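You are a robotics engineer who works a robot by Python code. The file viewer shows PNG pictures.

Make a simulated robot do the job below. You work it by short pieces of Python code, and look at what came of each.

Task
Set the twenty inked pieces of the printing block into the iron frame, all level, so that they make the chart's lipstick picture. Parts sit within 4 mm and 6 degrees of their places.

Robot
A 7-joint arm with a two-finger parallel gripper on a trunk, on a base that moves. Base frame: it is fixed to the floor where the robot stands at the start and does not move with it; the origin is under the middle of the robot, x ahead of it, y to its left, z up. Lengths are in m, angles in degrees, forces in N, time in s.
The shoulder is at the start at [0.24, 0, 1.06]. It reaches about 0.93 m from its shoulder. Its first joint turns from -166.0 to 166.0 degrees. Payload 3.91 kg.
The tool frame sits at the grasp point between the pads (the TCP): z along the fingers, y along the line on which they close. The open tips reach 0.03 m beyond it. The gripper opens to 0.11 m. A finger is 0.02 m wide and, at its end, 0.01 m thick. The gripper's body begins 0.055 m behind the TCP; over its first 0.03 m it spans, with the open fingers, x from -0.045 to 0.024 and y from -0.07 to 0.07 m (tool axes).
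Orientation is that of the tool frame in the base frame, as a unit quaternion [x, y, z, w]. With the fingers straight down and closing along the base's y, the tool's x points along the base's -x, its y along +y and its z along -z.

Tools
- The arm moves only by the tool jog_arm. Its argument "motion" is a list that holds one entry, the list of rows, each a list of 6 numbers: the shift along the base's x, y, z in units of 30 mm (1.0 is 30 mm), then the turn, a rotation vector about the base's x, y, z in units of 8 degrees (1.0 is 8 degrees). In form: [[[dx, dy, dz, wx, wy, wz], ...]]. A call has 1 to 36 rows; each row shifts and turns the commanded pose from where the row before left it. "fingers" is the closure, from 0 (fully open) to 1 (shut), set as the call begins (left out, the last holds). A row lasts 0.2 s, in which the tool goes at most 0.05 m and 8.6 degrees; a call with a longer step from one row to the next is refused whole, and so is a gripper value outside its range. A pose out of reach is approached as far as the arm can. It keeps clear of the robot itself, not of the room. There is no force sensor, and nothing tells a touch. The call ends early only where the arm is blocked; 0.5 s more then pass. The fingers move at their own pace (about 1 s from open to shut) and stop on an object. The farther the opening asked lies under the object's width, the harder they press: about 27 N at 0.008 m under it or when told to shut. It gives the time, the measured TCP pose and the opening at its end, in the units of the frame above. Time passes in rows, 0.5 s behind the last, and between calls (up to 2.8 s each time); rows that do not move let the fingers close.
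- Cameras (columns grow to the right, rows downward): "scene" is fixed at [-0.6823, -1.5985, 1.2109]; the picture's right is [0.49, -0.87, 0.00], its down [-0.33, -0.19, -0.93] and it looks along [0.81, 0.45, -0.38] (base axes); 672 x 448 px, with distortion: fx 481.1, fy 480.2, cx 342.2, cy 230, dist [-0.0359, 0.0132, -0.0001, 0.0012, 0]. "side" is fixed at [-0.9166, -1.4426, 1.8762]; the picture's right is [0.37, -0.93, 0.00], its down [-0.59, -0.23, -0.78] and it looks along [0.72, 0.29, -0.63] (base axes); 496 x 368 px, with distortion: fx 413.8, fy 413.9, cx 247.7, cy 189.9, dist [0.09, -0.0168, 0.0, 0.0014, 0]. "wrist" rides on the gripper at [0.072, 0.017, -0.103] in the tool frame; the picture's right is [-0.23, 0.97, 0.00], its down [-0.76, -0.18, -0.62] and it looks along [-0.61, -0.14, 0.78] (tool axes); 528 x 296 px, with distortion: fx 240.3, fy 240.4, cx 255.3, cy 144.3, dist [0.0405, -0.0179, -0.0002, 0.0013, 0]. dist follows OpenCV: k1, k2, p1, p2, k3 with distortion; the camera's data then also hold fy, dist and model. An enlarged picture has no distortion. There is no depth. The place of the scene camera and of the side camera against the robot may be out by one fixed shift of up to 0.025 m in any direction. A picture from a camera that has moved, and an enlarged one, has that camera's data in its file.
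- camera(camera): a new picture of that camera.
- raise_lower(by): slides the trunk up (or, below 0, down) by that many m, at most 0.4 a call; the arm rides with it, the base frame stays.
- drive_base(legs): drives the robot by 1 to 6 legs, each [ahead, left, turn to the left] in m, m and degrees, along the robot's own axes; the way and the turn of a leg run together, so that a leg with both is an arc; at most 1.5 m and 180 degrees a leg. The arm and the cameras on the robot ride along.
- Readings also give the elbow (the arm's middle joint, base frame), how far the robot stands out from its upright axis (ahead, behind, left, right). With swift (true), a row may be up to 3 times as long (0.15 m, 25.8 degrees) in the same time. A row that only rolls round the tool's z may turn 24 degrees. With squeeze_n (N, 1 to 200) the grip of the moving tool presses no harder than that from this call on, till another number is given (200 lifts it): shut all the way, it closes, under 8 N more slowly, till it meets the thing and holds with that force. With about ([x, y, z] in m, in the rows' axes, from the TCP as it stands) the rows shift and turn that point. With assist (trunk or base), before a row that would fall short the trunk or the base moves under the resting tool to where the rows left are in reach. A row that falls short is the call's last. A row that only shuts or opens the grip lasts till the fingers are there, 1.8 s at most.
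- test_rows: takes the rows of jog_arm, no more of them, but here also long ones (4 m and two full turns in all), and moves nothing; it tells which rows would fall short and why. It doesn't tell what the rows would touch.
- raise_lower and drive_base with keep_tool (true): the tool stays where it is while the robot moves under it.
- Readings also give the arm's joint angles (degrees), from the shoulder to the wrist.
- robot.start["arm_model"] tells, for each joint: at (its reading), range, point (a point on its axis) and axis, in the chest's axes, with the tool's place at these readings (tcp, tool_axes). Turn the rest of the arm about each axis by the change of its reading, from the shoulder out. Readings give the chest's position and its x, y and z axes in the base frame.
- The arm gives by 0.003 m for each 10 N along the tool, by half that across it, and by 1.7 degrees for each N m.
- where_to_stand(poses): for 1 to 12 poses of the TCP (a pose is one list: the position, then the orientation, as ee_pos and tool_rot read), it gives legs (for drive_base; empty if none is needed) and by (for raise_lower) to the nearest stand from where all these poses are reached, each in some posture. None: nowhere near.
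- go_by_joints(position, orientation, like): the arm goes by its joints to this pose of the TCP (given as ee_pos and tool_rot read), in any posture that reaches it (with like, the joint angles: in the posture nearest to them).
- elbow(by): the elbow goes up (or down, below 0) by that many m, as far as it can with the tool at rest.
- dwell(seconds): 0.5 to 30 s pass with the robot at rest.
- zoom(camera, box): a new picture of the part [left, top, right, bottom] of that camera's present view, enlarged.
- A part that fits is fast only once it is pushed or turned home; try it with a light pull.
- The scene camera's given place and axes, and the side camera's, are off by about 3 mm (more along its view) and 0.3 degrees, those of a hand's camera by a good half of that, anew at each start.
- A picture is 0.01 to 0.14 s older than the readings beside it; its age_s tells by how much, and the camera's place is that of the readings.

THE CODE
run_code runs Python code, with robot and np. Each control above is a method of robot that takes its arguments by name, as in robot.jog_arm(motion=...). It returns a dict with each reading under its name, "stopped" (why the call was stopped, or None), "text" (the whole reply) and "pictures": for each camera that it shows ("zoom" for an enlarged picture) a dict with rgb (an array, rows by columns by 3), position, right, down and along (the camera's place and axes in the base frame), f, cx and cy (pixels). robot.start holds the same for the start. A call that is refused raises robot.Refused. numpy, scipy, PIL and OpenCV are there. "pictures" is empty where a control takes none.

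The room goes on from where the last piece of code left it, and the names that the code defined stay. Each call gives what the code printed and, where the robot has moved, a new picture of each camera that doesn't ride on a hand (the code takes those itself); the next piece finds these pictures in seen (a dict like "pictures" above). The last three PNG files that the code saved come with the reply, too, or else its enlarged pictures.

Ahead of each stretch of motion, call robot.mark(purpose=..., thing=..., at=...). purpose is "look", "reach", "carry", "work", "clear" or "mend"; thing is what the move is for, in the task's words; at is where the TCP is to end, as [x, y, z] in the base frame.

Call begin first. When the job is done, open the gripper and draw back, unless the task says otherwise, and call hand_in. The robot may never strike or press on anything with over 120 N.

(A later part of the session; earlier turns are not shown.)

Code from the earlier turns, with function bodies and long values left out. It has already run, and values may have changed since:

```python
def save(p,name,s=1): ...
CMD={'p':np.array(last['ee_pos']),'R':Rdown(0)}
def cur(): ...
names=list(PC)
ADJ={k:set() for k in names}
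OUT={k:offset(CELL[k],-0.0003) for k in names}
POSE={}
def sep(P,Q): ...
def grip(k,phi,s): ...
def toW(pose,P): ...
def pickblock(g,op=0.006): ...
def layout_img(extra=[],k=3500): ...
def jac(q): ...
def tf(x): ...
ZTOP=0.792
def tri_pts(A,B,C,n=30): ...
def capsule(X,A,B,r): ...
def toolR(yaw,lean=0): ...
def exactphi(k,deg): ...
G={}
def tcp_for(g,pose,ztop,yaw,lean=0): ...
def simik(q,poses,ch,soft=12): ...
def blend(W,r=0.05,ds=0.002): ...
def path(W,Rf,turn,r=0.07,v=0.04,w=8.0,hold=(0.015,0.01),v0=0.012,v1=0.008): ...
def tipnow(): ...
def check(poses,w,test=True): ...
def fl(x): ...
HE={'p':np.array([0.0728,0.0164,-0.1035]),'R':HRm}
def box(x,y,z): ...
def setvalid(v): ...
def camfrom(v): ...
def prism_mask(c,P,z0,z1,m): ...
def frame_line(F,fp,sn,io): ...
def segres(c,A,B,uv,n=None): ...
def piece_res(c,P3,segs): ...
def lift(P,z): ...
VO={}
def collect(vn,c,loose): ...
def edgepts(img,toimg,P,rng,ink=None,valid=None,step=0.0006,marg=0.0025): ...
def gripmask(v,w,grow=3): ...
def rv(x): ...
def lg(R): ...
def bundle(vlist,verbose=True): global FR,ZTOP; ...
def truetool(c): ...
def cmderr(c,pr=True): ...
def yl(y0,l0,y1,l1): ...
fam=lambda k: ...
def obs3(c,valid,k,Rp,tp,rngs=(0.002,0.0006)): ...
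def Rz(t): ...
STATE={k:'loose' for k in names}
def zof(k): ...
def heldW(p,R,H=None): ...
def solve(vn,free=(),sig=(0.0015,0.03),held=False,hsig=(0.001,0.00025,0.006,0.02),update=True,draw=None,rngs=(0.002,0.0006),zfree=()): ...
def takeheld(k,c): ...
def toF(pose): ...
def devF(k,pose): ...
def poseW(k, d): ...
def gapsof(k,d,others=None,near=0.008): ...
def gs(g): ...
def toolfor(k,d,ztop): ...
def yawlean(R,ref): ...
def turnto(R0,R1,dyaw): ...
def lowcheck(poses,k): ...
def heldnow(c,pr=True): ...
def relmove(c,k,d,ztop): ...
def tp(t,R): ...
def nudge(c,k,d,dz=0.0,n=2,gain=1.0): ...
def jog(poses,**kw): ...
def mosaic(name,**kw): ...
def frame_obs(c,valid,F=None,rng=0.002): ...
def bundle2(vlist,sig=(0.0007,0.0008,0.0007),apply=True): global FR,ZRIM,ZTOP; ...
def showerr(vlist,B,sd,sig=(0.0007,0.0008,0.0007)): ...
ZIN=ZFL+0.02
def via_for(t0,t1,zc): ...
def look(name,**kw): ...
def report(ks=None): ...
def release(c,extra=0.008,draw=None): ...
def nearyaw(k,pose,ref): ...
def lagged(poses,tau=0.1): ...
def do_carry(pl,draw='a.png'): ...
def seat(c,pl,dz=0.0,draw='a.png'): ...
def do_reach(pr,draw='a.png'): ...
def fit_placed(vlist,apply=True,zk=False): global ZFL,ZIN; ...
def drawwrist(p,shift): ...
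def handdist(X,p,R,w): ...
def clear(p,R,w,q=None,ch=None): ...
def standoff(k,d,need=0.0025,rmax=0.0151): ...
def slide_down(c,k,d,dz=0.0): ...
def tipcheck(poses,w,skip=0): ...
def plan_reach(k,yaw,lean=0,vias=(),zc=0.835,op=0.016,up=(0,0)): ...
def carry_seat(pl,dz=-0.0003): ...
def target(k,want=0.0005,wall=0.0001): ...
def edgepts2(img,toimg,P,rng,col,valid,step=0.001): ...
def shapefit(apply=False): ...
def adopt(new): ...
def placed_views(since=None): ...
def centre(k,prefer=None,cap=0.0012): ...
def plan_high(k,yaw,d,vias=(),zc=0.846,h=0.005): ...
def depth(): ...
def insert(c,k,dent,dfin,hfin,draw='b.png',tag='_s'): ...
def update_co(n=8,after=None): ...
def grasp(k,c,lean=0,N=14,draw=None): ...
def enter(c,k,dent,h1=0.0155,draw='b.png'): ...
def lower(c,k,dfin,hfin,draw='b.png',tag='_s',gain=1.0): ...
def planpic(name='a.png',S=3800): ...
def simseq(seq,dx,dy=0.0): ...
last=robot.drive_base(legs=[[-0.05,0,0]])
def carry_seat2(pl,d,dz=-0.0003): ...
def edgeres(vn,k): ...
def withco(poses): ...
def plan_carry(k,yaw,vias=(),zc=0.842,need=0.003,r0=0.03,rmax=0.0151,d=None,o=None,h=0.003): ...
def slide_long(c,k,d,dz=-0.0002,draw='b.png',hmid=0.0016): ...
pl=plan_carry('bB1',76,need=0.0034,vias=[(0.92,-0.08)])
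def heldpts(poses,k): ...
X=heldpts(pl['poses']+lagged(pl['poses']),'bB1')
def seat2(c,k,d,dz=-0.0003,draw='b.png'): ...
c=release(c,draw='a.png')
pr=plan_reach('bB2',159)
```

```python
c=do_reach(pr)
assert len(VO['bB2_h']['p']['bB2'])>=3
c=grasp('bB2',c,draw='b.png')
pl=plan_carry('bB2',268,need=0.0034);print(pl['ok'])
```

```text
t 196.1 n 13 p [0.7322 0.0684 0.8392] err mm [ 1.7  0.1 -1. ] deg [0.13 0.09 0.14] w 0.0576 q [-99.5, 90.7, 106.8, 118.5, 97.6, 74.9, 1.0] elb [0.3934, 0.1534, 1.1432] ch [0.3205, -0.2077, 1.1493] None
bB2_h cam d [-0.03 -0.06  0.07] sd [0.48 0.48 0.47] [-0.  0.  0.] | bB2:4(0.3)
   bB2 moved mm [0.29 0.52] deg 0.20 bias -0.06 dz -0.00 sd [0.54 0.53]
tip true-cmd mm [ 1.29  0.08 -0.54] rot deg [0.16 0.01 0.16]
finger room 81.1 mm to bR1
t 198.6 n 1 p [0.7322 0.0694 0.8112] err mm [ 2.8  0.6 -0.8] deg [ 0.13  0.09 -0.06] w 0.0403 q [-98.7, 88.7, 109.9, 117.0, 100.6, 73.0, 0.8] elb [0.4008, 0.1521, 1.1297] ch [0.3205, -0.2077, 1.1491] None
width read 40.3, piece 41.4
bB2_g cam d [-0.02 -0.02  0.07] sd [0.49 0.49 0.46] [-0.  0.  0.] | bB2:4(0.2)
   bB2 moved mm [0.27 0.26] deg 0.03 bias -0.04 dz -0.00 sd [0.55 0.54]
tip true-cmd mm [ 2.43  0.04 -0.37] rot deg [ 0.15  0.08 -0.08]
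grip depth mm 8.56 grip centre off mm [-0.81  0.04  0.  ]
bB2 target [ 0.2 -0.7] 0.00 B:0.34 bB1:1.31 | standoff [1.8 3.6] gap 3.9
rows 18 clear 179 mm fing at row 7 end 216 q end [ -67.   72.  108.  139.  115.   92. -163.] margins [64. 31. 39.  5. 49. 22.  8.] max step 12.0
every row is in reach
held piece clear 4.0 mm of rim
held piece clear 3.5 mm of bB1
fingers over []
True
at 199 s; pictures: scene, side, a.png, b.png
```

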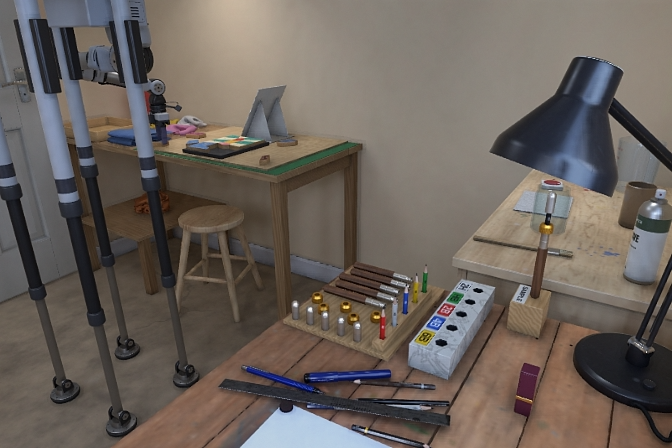

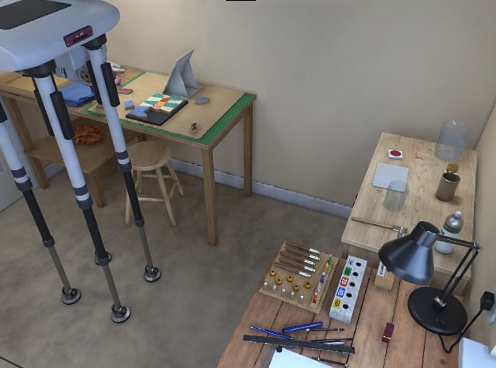

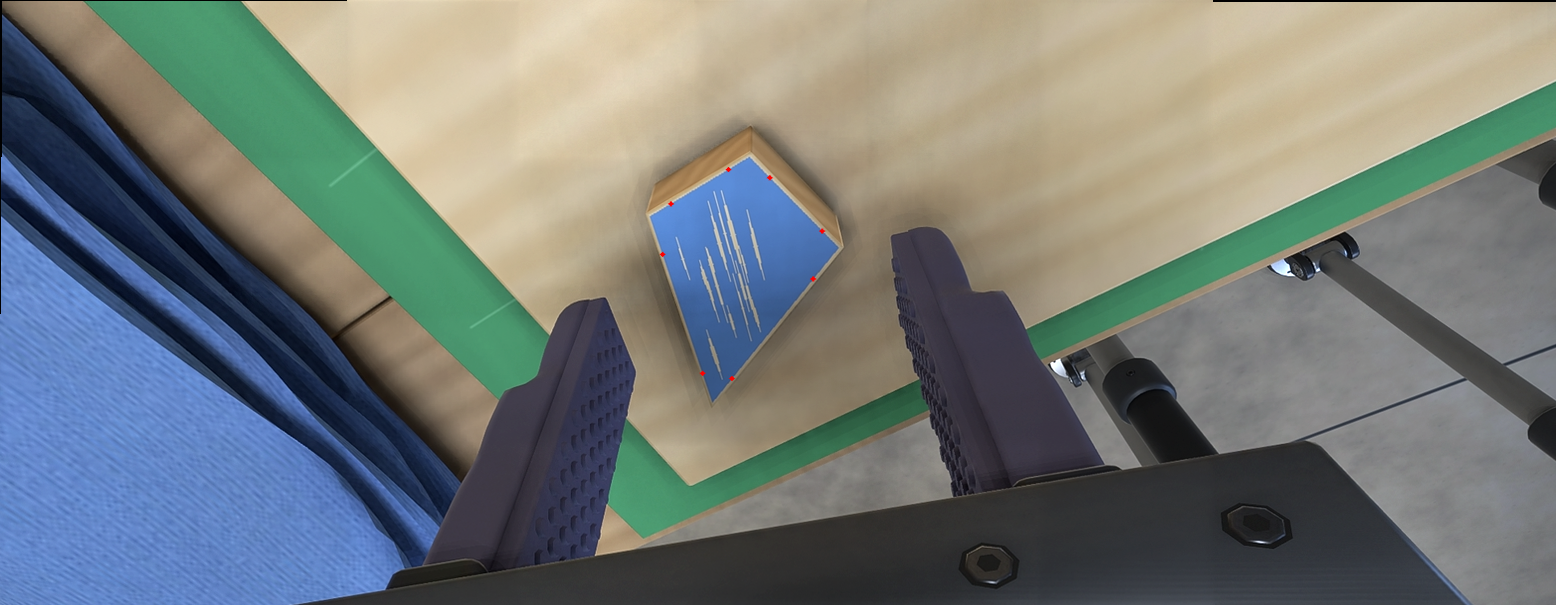

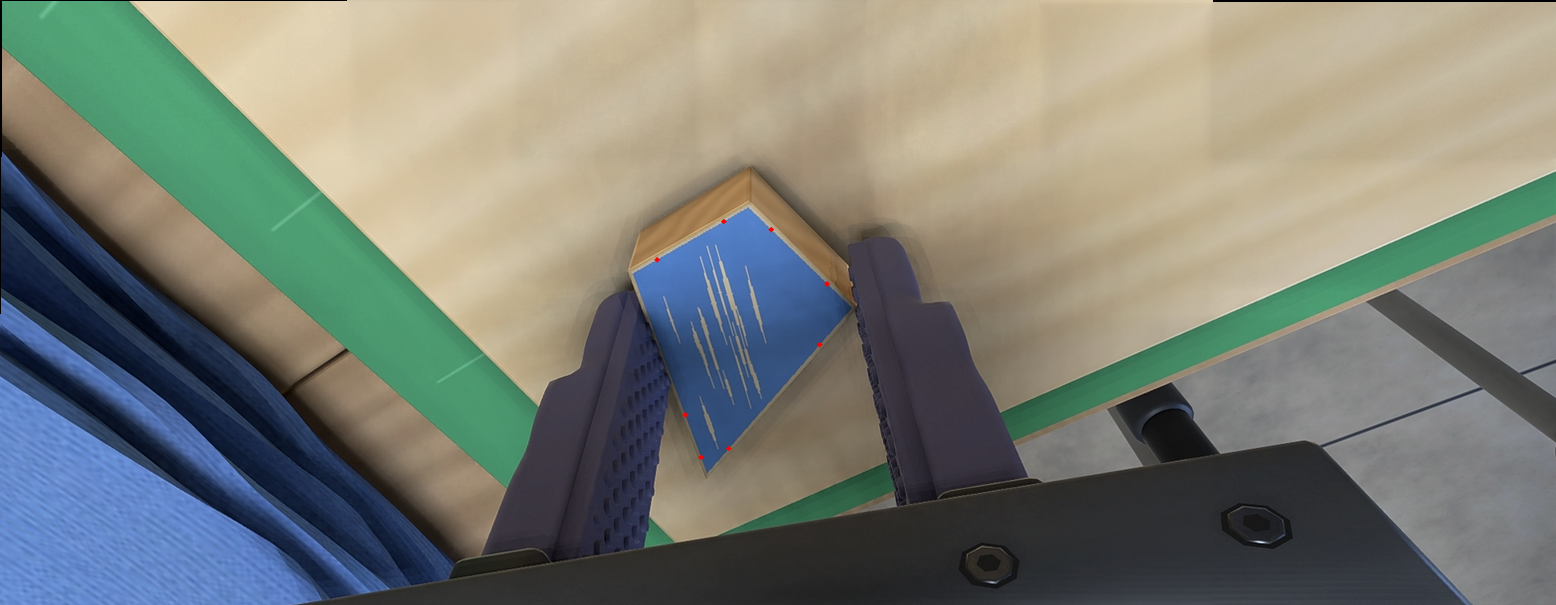

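```python
HE['co']=np.array([0.0018,0.0,0.0002])
pl=plan_carry('bB2',268,need=0.0034);assert pl['ok']
c=do_carry(pl)
d0,h,tl=heldnow(c,False)
if min(gapsof('bB2',d0,near=0.02).values())>0.0008 and np.abs(tl).max()<1.5:
    c=seat2(c,'bB2',np.array([-0.0003,-0.00085,0]))
```

```text
bB2 target [ 0.2 -0.7] 0.00 B:0.34 bB1:1.31 | standoff [1.8 3.6] gap 3.9
rows 18 clear 179 mm fing at row 7 end 216 q end [ -67.   72.  108.  139.  115.   92. -163.] margins [64. 31. 39.  5. 49. 22.  8.] max step 12.0
every row is in reach
held piece clear 4.0 mm of rim
held piece clear 3.5 mm of bB1
fingers over []
t 202.6 n 18 p [ 0.7115 -0.2493  0.8197] err mm [ 3.2  1.  -0.8] deg [-0.02 -0.07 -0.35] w 0.0404 q [-65.8, 74.5, 109.7, 138.9, 114.8, 89.2, -163.2] elb [0.5955, 0.0948, 1.0446] ch [0.3211, -0.2082, 1.1517] None
bB2_p cam d [-1.48 -0.32  0.05] sd [0.21 0.2  0.17] [ 0.    0.03 -0.07] | yellow:2(0.2) cream1:4(0.2) bB1:2(0.4) pink:4(0.1) teal2:3(0.3) held:4(0.2) rightin:1(0.3) bottomout:1(0.2)
  in-hand change mm [-0.03 -0.03 -0.02] deg [-0.03  0.01  0.01] sd [0.15 0.08 0.24] bias -0.04
tip true-cmd mm [ 1.32  0.34 -0.65] rot deg [-0.01 -0.02 -0.32]
  held bB2 dev a,b mm [1.59 2.39] deg -0.33 above seat mm 2.13 tilt [-0.02 -0.04] gaps B:3.22 bB1:3.49
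aim B:0.19 bB1:0.79
move mm [-3.17  2.04 -2.43] deg [0.02 0.04 0.33]
t 203.5 n 3 p [ 0.7075 -0.2486  0.8178] err mm [ 2.3 -0.4 -0.3] deg [ 0.05 -0.03 -0.12] w 0.0404 q [-66.2, 74.4, 110.2, 139.1, 115.2, 89.1, -163.7] elb [0.5893, 0.0926, 1.0421] ch [0.321, -0.2082, 1.1518] None
bB2_s cam d [0.06 0.03 0.04] sd [0.2  0.2  0.17] [-0.   -0.03 -0.05] | yellow:2(0.1) cream1:4(0.2) bB1:2(0.2) pink:4(0.1) teal2:3(0.2) held:4(0.2) rightin:1(0.5) bottomout:1(0.4)
  in-hand change mm [ 0.01  0.   -0.02] deg [-0.02  0.01  0.  ] sd [0.15 0.08 0.24] bias -0.04
   bB1 moved mm [ 0.24 -0.06] deg -0.00 bias 0.00 dz -0.00 sd [0.16 0.42]
tip true-cmd mm [ 2.32 -0.37 -0.1 ] rot deg [ 0.02 -0.05 -0.12]
  held bB2 dev a,b mm [0.4  0.17] deg 0.20 above seat mm 0.24 tilt [ 0.04 -0.01] gaps B:1.14 bB1:1.58
at 204 s; pictures: scene, side, a.png, b.png
```

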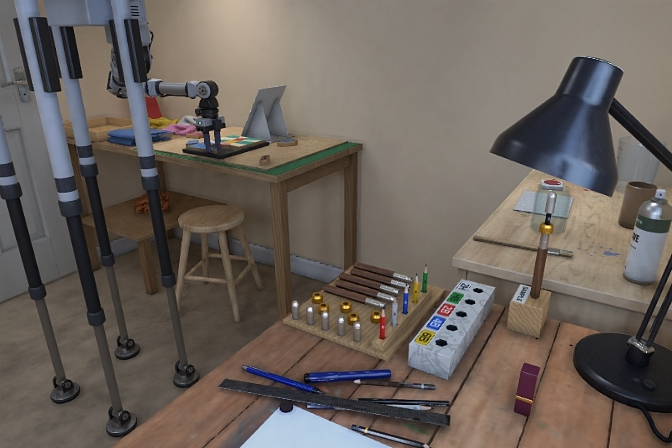

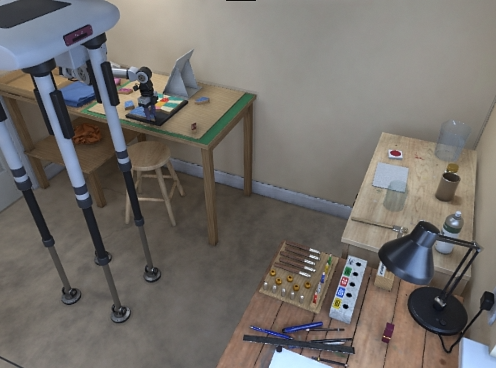

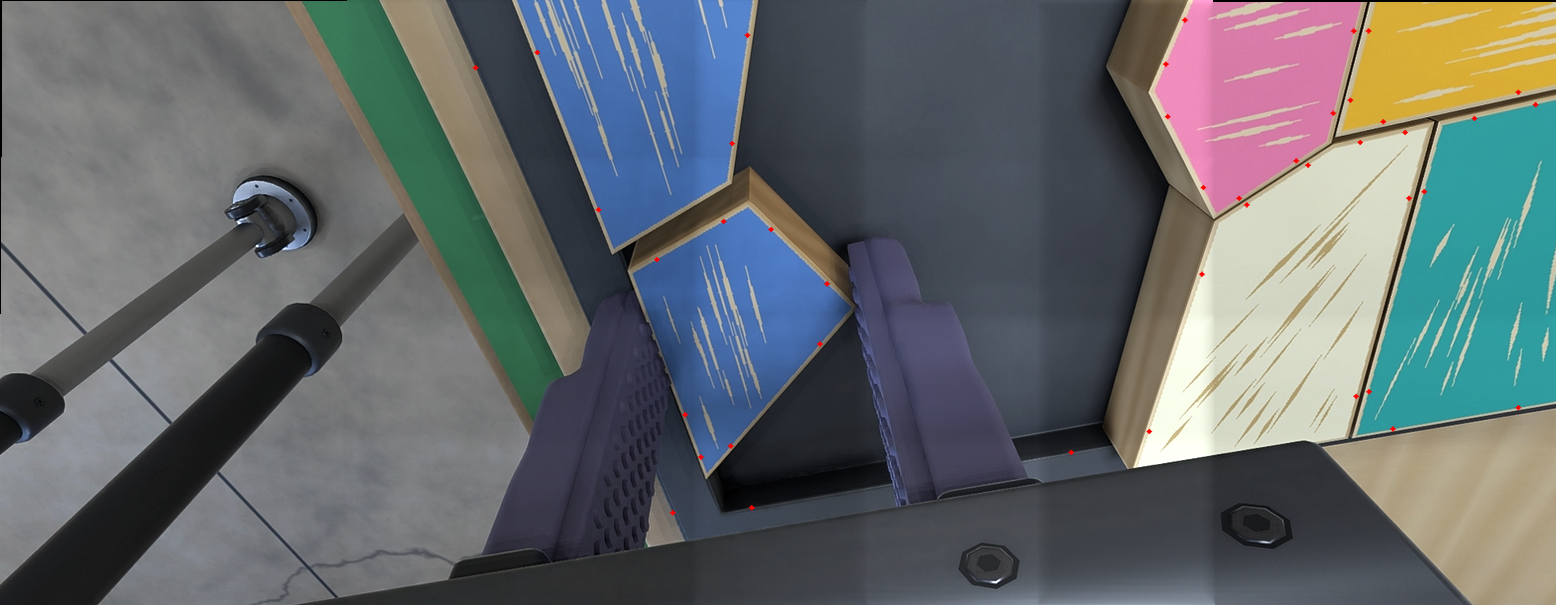

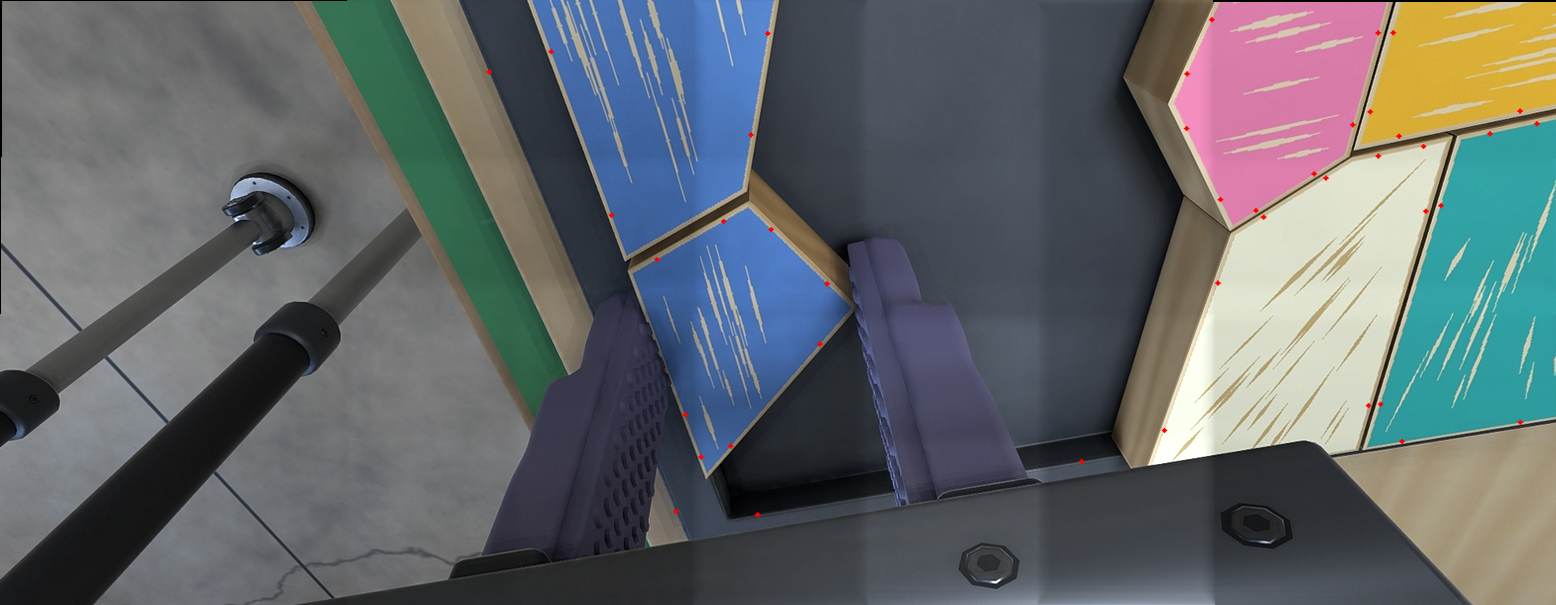

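```python
nudge(c,'bB2',np.array([-0.0003,-0.0009,0.0]),dz=0.0001)
c=look('bB2_s2',held=True,free=['bB1'],sig=(0.0005,0.008),draw='a.png');cmderr(c);d,h,tl=heldnow(c)
```

```text
move mm [-1.04  0.72 -0.14] deg [-0.04  0.01 -0.2 ]
t 204.1 n 2 p [ 0.7058 -0.2477  0.8175] err mm [ 1.6 -0.2 -0.5] deg [ 0.09 -0.2   0.  ] w 0.0404 q [-66.4, 74.4, 110.3, 139.4, 115.5, 89.0, -163.7] elb [0.5897, 0.0972, 1.0433] ch [0.3211, -0.2082, 1.1517] None
bB2_s2 cam d [ 0.43 -0.07 -0.1 ] sd [0.2  0.2  0.17] [-0.02 -0.   -0.01] | yellow:2(0.2) cream1:4(0.3) bB1:2(0.2) pink:4(0.1) teal2:3(0.1) held:4(0.1) rightin:1(0.2) bottomout:1(0.5)
  in-hand change mm [ 0.01  0.01 -0.02] deg [-0.02  0.01  0.  ] sd [0.15 0.08 0.24] bias -0.04
   bB1 moved mm [-0.04  0.03] deg -0.02 bias -0.01 dz -0.00 sd [0.16 0.42]
tip true-cmd mm [ 2.5  -0.46  0.03] rot deg [ 0.04 -0.21  0.05]
  held bB2 dev a,b mm [-0.19 -0.73] deg 0.17 above seat mm 0.20 tilt [ 0.03 -0.14] gaps B:0.25 bB1:0.80
at 204 s; pictures: scene, side, a.png
```

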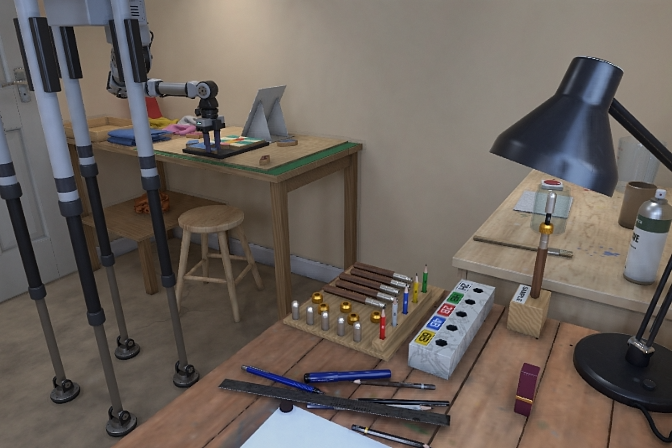

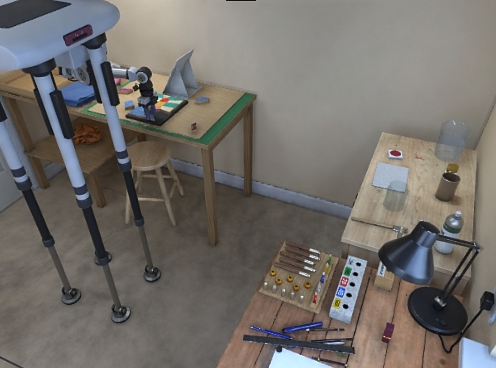

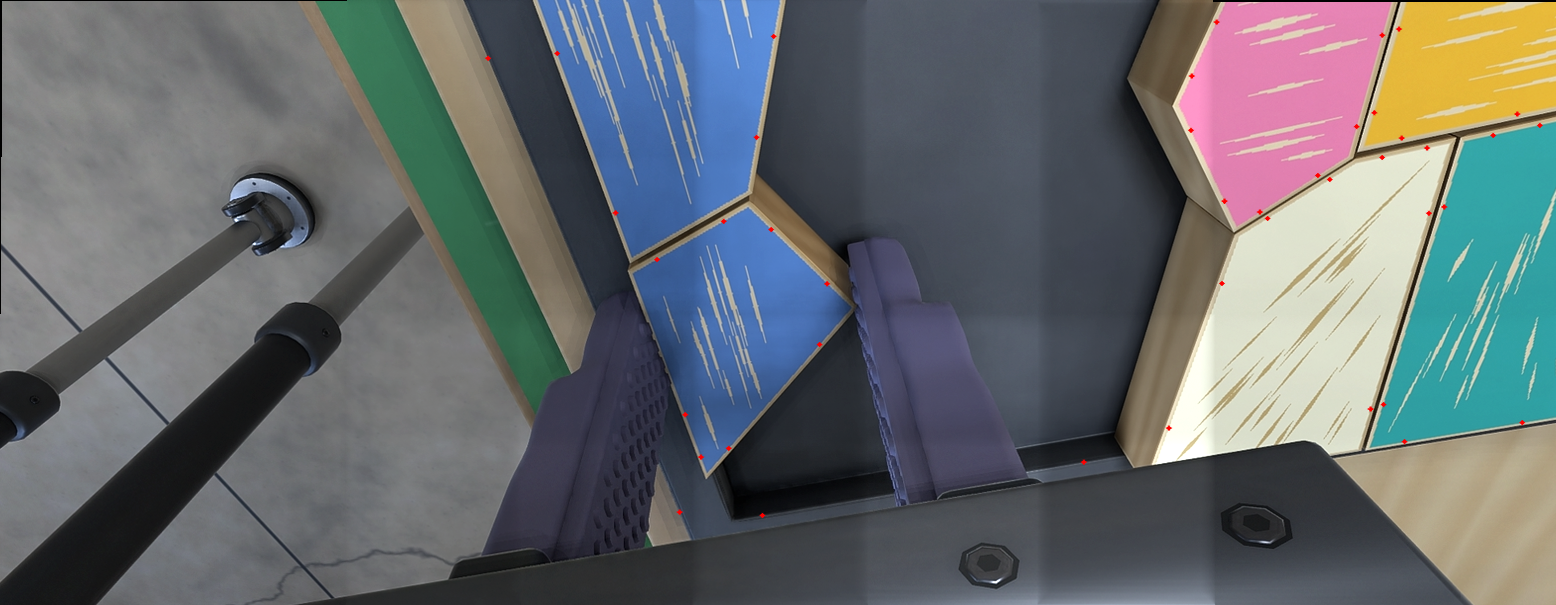

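```python
c=release(c,draw='a.png')
update_co(after='bL1_h')
for vias in ([],[(0.87,-0.40)],[(0.85,-0.42)]):
    pr=plan_reach('bR2',176,vias=vias);print(vias,pr['ok'])
```

```text
opened 0.0494 t 204.6
bB2_r cam d [-0.37  0.65  0.29] sd [0.19 0.19 0.17] [-0.01  0.01  0.02] | yellow:2(0.1) cream1:4(0.3) bB1:3(0.4) pink:4(0.2) teal2:3(0.2) bB2:4(0.1) rightin:1(0.1) bottomout:1(0.3)
   bB2 moved mm [0.04 0.44] deg -0.19 bias -0.03 dz -0.00 sd [0.1  0.14]
  bB2     dev [-0.63 -0.7 ] deg -0.02 B:0.33 bB1:0.41
co [ 1.58  0.07 -0.16] [0.04 0.04 0.01]
rows 15 clear 18 mm cam at row 7 end 38 q end [-15.  80.  93.  68.  98.  84. -50.] margins [97. 42. 40.  6. 51. 22.  8.] max step 11.0
every row is in reach
yaw 268 -> 177 tips clear 1.5 mm of bB2
[] True
rows 15 clear 38 mm fore at row 14 end 38 q end [-15.  80.  93.  68.  98.  84. -50.] margins [97. 42. 40.  6. 51. 21.  8.] max step 12.0
every row is in reach
yaw 268 -> 177 tips clear 1.5 mm of bB2
[(0.87, -0.4)] True
rows 15 clear 38 mm fore at row 14 end 38 q end [-15.  80.  92.  68.  98.  84. -50.] margins [97. 42. 40.  6. 51. 21.  8.] max step 13.0
every row is in reach
yaw 268 -> 177 tips clear 1.5 mm of bB2
[(0.85, -0.42)] True
at 205 s; pictures: scene, side, a.png
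```

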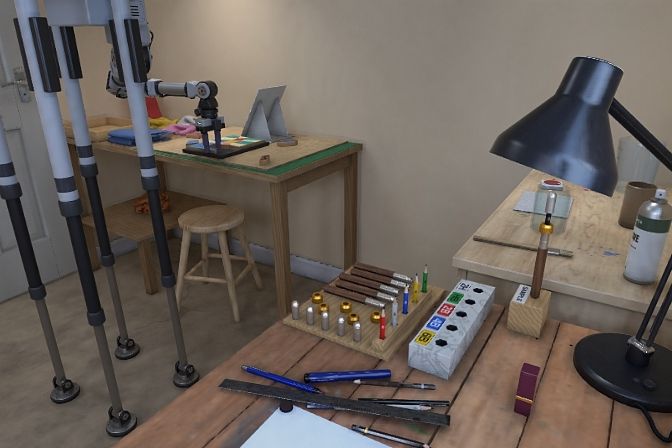

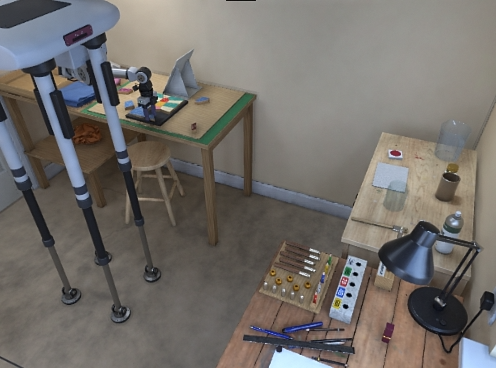

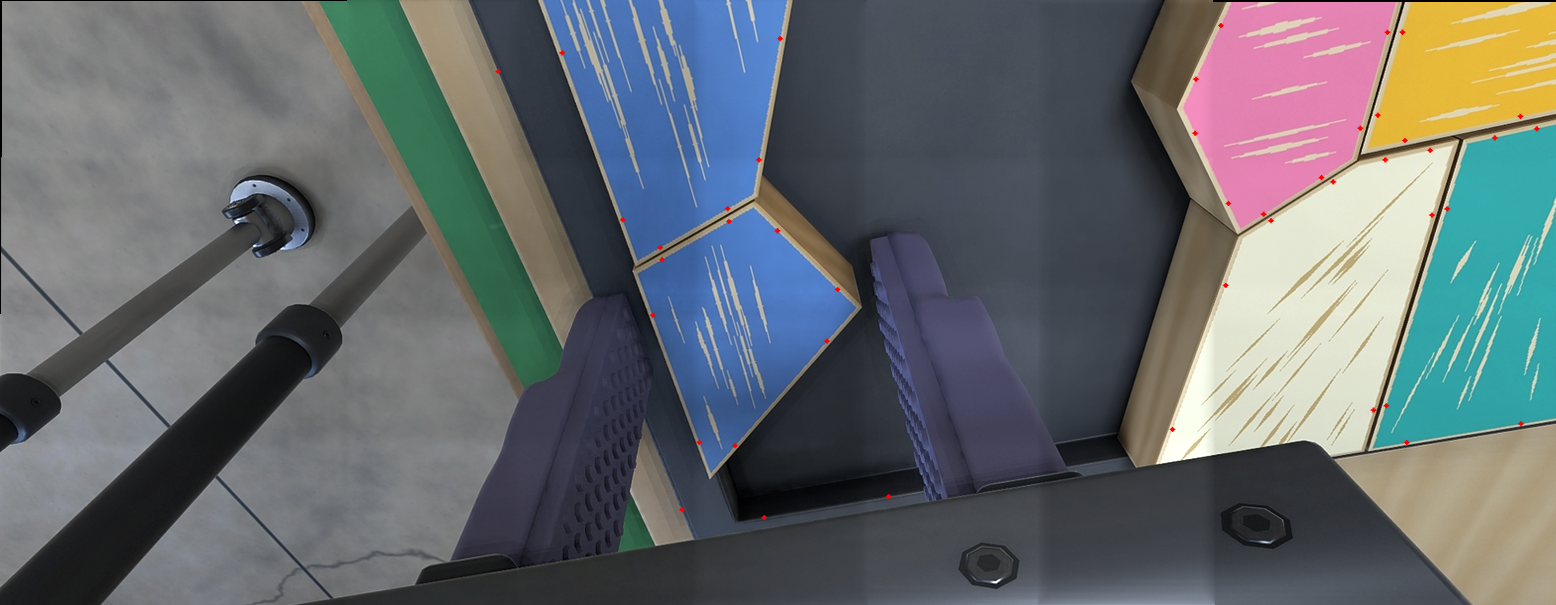

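```python
pr=plan_reach('bR2',176,vias=[(0.87,-0.40)])
c=do_reach(pr)
q=np.array(last['joint angles']);ch=np.array(last['chest position']);print('now',clear(*cur(),last['gripper_width'],q,ch))
pg,Rg=tcp_for(G['bR2'],POSE['bR2'],ZTOP,CMD['yaw']);Q=simik(q,[(CMD['p']+(pg-CMD['p'])*a,Rg) for a in(0.3,0.6,1)],ch);print('at grip',clear(pg,Rg,last['gripper_width'],Q[-1],ch))
z=robot.zoom(camera='scene',box=[200,45,335,165]);save(z['pictures']['zoom']['rgb'],'b.png')
```

```text
rows 15 clear 38 mm fore at row 14 end 38 q end [-15.  80.  93.  68.  98.  84. -50.] margins [97. 42. 40.  6. 51. 21.  8.] max step 12.0
every row is in reach
yaw 268 -> 177 tips clear 1.5 mm of bB2
t 208.0 n 15 p [ 1.0169 -0.4132  0.8404] err mm [2.2 0.6 0.2] deg [0.   0.11 0.12] w 0.0654 q [-14.8, 81.3, 93.9, 67.1, 96.4, 83.1, -49.6] elb [0.7713, -0.15, 1.0927] ch [0.3207, -0.2084, 1.1503] None
bR2_h cam d [-0.02 -0.1   0.03] sd [0.48 0.48 0.42] [-0.  0.  0.] | bR2:5(0.2)
   bR2 moved mm [0.17 0.95] deg -0.14 bias -0.01 dz -0.00 sd [0.56 0.52]
tip true-cmd mm [1.84 0.39 0.05] rot deg [0.03 0.11 0.13]
now (np.float64(0.04002292496644724), 'fore')
at grip (np.float64(0.026143737874780942), 'fore')
at 208 s; pictures: scene, side, a.png, b.png
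```

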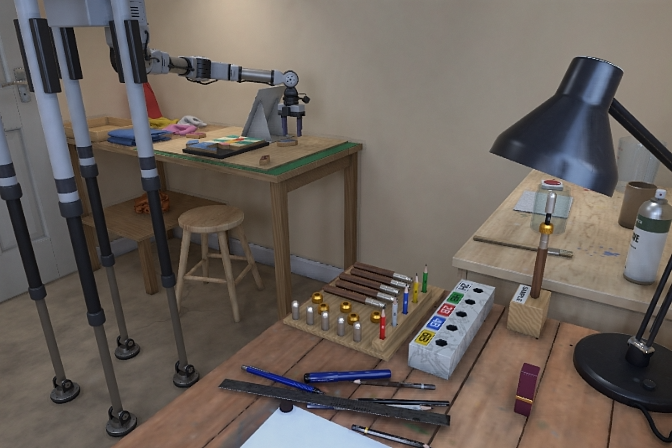

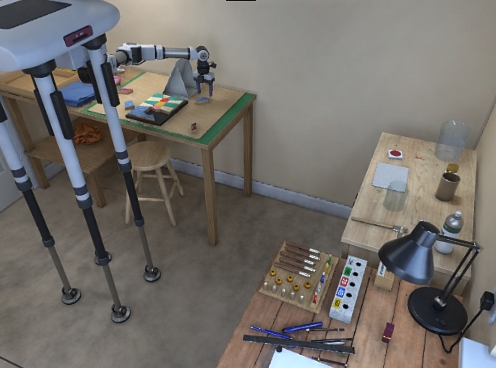

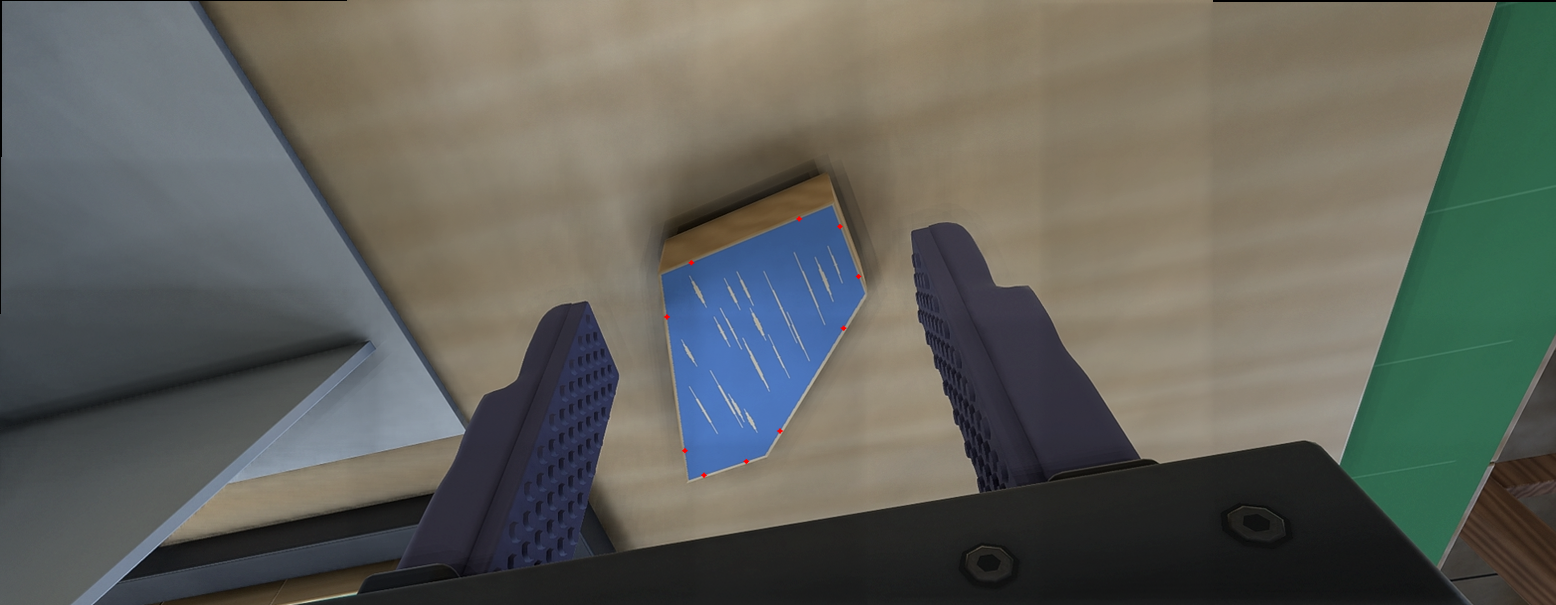

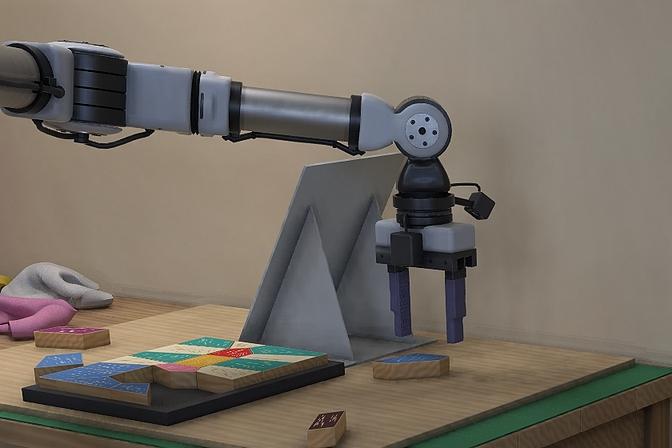

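```python
print(G['bR2'])
c=grasp('bR2',c,draw='a.png')
HE['co']=np.array([0.0018,0.0,0.0])
pl=plan_carry('bR2',77,vias=[(0.87,-0.40)],need=0.003);print(pl['ok'])
```

```text
{'k': 'bR2', 'phi': np.float64(1.3883722456250995), 's': -0.021, 'u': array([0.1814, 0.9834]), 'v': array([-0.9834,  0.1814]), 'w': np.float64(0.04970916614290216), 'c': array([ 0.0858, -0.1071]), 'T': ['wedge', 'wedge'], 'W': [np.float64(10.452129932581341), np.float64(10.452129932581341)], 'I': [(np.float64(-0.011500000000000002), np.float64(-0.011500000000000002)), (np.float64(-0.011500000000000002), np.float64(-0.011500000000000002))], 'ov': np.float64(0.0), 'com': np.float64(0.011500000000000002), 'D': 0.008}
finger room 248.2 mm to maroon
t 210.3 n 1 p [ 1.0164 -0.4134  0.8124] err mm [ 3.2 -0.3  0.5] deg [-0.11  0.   -0.2 ] w 0.0484 q [-14.4, 79.3, 95.3, 65.8, 97.7, 80.8, -48.7] elb [0.7714, -0.1538, 1.0804] ch [0.3207, -0.2083, 1.1502] None
width read 48.4, piece 49.7
bR2_g cam d [ 0.01  0.01 -0.13] sd [0.49 0.49 0.45] [-0.   -0.01 -0.  ] | bR2:3(0.2)
   bR2 moved mm [-0.18 -0.22] deg 0.09 bias 0.07 dz 0.00 sd [0.6  0.54]
tip true-cmd mm [ 2.44 -0.15  0.93] rot deg [-0.04  0.02 -0.19]
grip depth mm 7.37 grip centre off mm [-0.91 -0.14  0.  ]
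bR2 target [ 0.81 -0.7 ] -0.00 R:0.09 B:0.34 bB2:1.66 | standoff [-3.1  6.3] gap 3.2
rows 17 clear 34 mm fore at row 0 end 190 q end [-51.  86. 112. 137. 109.  78.  14.] margins [113.  35.  35.   8.  55.  30. 122.] max step 7.0
every row is in reach
held piece clear 3.1 mm of rim
held piece clear 3.0 mm of rim
fingers over ['bB2']
False
at 210 s; pictures: scene, side, a.png
```

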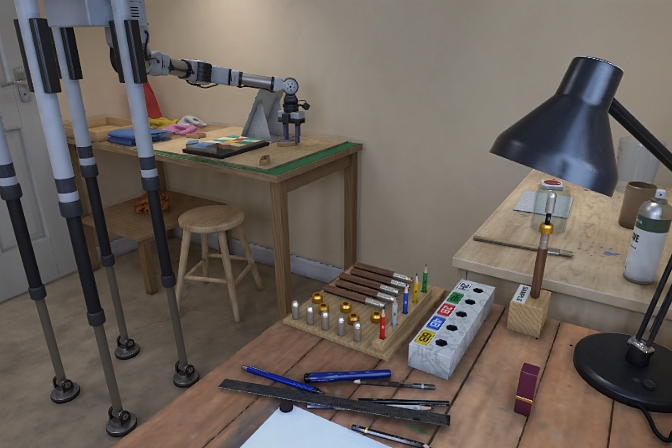

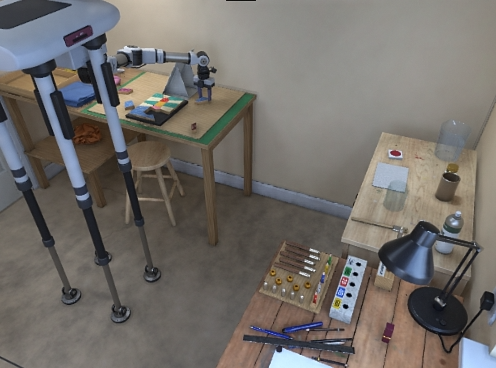

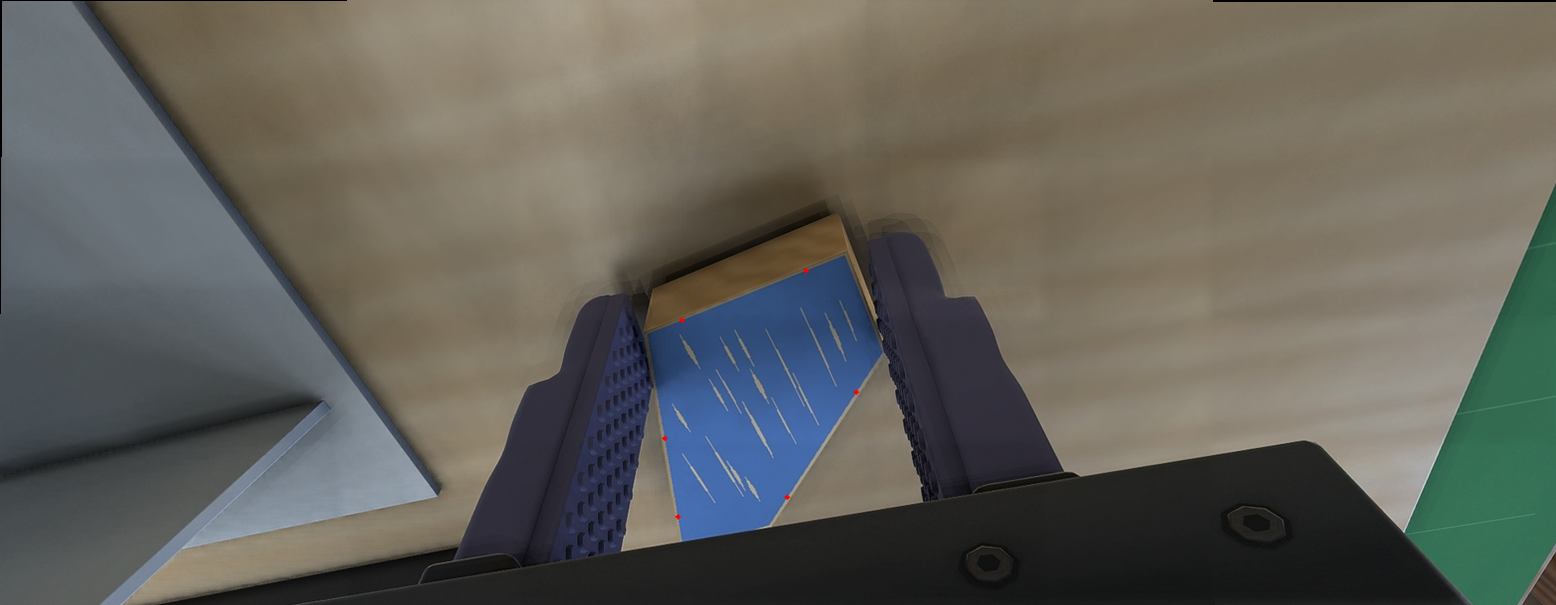

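```python
def realfingers(k,d,op=0.0):
    p,R=toolfor(k,d,ZIN);w=last['gripper_width']+0.001+2*op
    return [(np.array([[a,s*b,0.03] for a,b in[(-.01,w/2),(.01,w/2),(.01,w/2+.0105),(-.01,w/2+.0105)]])@R.T+p)[:,:2] for s in(1,-1)]
def fgap(k,d,op=0.0): return min((sep(f,toW(POSE[j],OUT[j])),j) for f in realfingers(k,d,op) for j in names if STATE[j]=='placed')
for d in ([0.8,-0.7],[0,0],[-0.3,0.3],[-0.5,0.6],[-1,1],[2.8,0.3]):
    d=np.r_[d,0]*1e-3;print(d[:2]*1e3,gs(gapsof('bR2',d)),'finger %.1f %s'%(fgap('bR2',d)[0]*1e3,fgap('bR2',d)[1]))
pl=plan_carry('bR2',77,vias=[(0.87,-0.40)],o=[0.0015,0.0012],h=0.0125)
X=heldpts(pl['poses']+lagged(pl['poses']),'bR2');print('max y beyond x=.96',X[X[:,0]>0.96][:,1].max())
```

```text
[ 0.8 -0.7] R:0.10 B:0.34 bB2:1.66 finger 4.1 bB2
[0. 0.] R:0.90 B:1.04 bB2:1.53 finger 3.2 bB2
[-0.3  0.3] R:1.20 B:1.34 bB2:1.51 finger 2.9 bB2
[-0.5  0.6] R:1.40 B:1.64 bB2:1.56 finger 2.6 bB2
[-1.  1.] R:1.90 B:2.04 bB2:1.46 finger 2.1 bB2
[2.8 0.3] R:-1.90 B:1.34 bB2:3.81 finger 5.9 bB2
bR2 target [ 0.81 -0.7 ] -0.00 R:0.09 B:0.34 bB2:1.66 | standoff [1.5 1.2] gap -1.4
rows 17 clear 34 mm fore at row 0 end 195 q end [-50.  86. 111. 138. 108.  79.  13.] margins [113.  35.  36.   7.  56.  30. 122.] max step 7.0
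every row is in reach
held piece clear 3.5 mm of rim
held piece clear 3.6 mm of rim
fingers over []
max y beyond x=.96 -0.38976219319974903
at 210 s; pictures: scene, side
```

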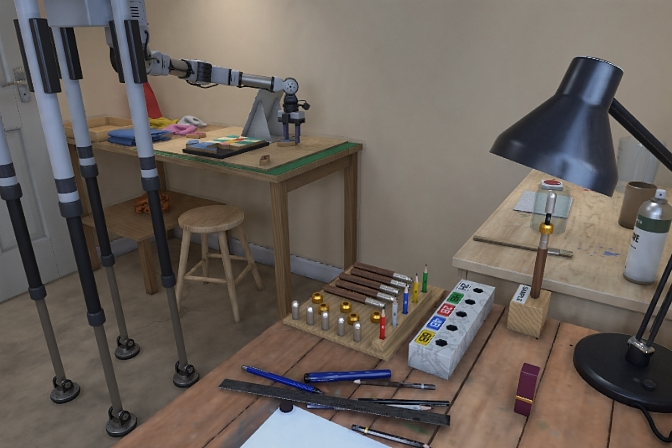

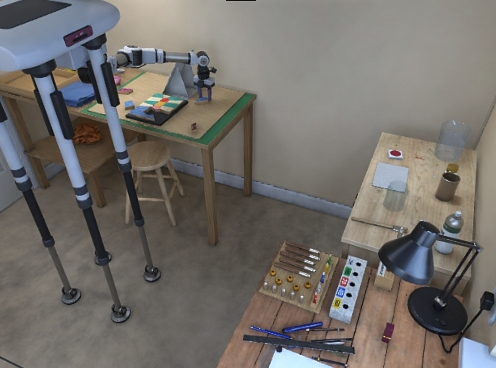

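```python
pl['ok']=True
c=do_carry(pl)
```

```text
t 214.1 n 17 p [ 0.7076 -0.3058  0.8313] err mm [ 2.1 -1.  -0.1] deg [ 0.12  0.24 -0.07] w 0.0486 q [-50.1, 86.4, 110.1, 138.2, 107.5, 79.6, 12.8] elb [0.6748, 0.0443, 1.1119] ch [0.3208, -0.2069, 1.1471] None
bR2_p cam d [-0.3   0.22 -0.05] sd [0.37 0.3  0.36] [0.01 0.   0.02] | cream1:3(0.2) cream2:1(0.2) teal2:3(0.3) held:3(0.2)
  in-hand change mm [-0.   -0.02  0.02] deg [-0.    0.01 -0.01] sd [0.19 0.15 0.24] bias 0.05
tip true-cmd mm [ 1.6  -0.47  0.12] rot deg [ 0.2   0.17 -0.07]
  held bR2 dev a,b mm [2.84 0.37] deg -0.09 above seat mm 12.68 tilt [0.17 0.14] gaps R:-1.96 B:1.37 bB2:3.87
at 214 s; pictures: scene, side, a.png
```

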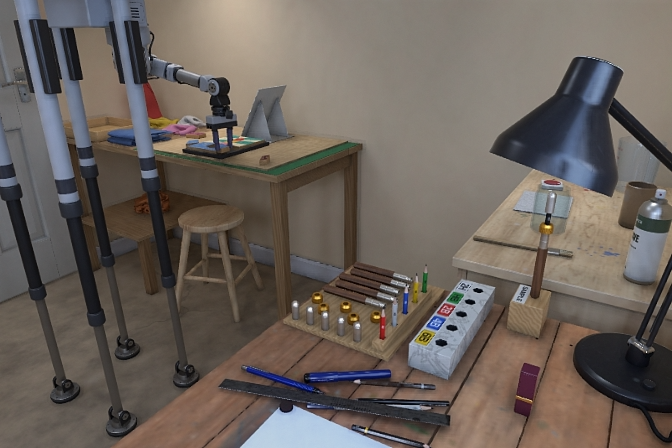

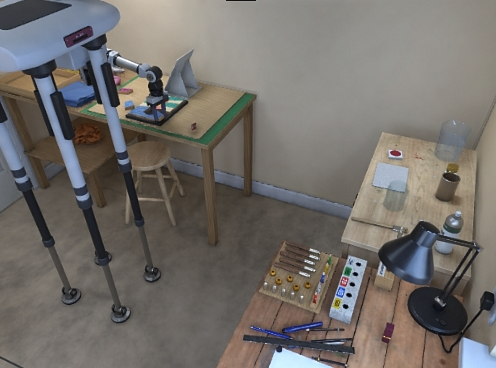

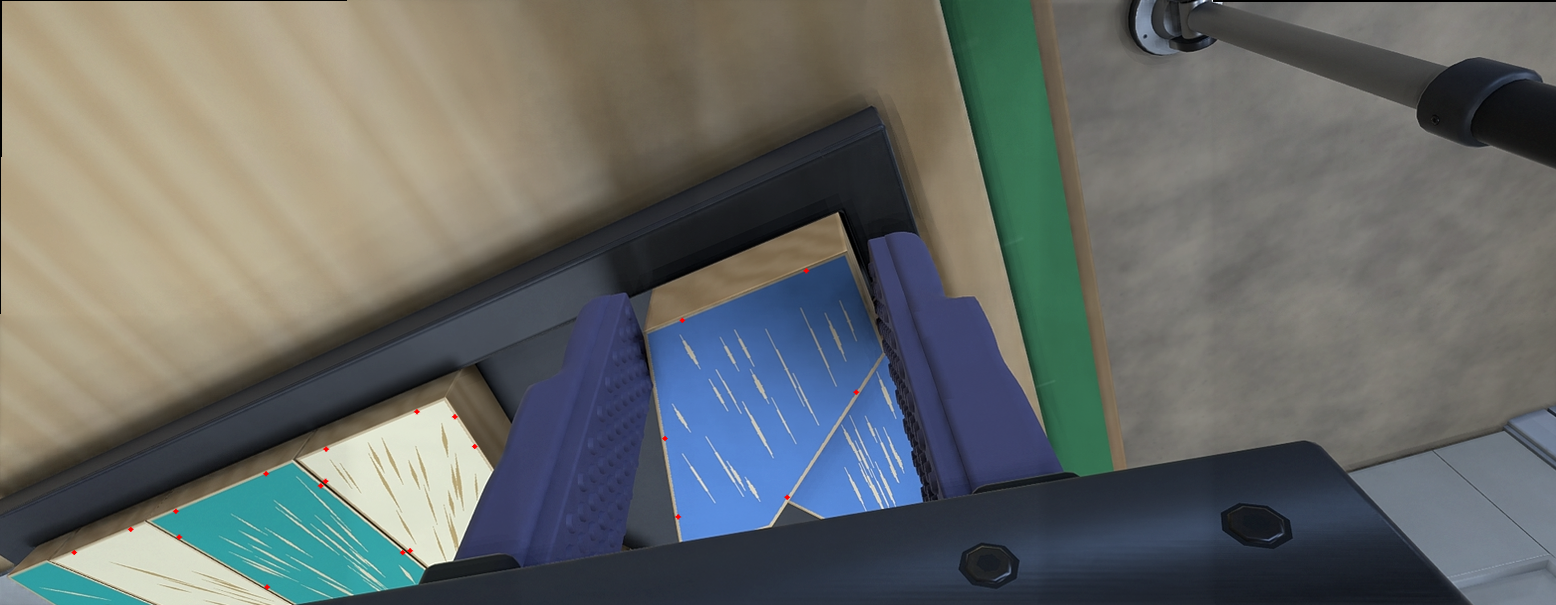

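```python
def steps(c,k,seq,draw='b.png',tag='_s'):
    P=[]
    for d,h in seq:
        t,R=relmove(c,k,np.r_[d[0]*1e-3,d[1]*1e-3,np.radians(d[2]) if len(d)>2 else 0],ZIN+h*1e-3);P.append(tp(t,R))
    jog(P);CMD['yaw']=yawlean(CMD['R'],CMD['yaw'])
    c=look(k+tag,held=True,hsig=(0.001,0.0004,0.01,0.02),free=[j for j in ADJ[k] if STATE[j]=='placed'],sig=(0.0005,0.008),draw=draw);cmderr(c);heldnow(c);return c
c=steps(c,'bR2',[((-0.3,0.6),12.0),((-0.7,0.6),10.2),((-0.7,0.6),6.5),((0.2,-0.3),2.8),((0.8,-1.0),1.0),((0.8,-1.0),-0.2)])
```

```text
t 215.5 n 6 p [ 0.706  -0.3034  0.8179] err mm [ 1.8 -0.7 -0.7] deg [-0.02 -0.16 -0.15] w 0.0485 q [-50.6, 85.7, 112.3, 137.9, 110.0, 78.5, 12.9] elb [0.674, 0.0476, 1.1097] ch [0.3208, -0.2068, 1.1471] None
bR2_s cam d [0.2  0.82 0.58] sd [0.35 0.32 0.35] [ 0.04 -0.03  0.03] | cream1:3(0.2) cream2:1(0.2) teal2:3(0.1) bB2:1(0.1) held:3(0.2)
  in-hand change mm [ 0.03 -0.01  0.05] deg [-0.01  0.02  0.  ] sd [0.26 0.19 0.36] bias 0.04
   bB2 moved mm [ 0.07 -0.09] deg 0.08 bias 0.01 dz -0.00 sd [0.43 0.4 ]
tip true-cmd mm [2.03 0.16 0.45] rot deg [ 0.05 -0.21 -0.11]
  held bR2 dev a,b mm [ 0.17 -0.64] deg -0.04 above seat mm 0.19 tilt [-0.13 -0.37] gaps R:0.73 B:0.37 bB2:1.06
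at 216 s; pictures: scene, side, b.png
```

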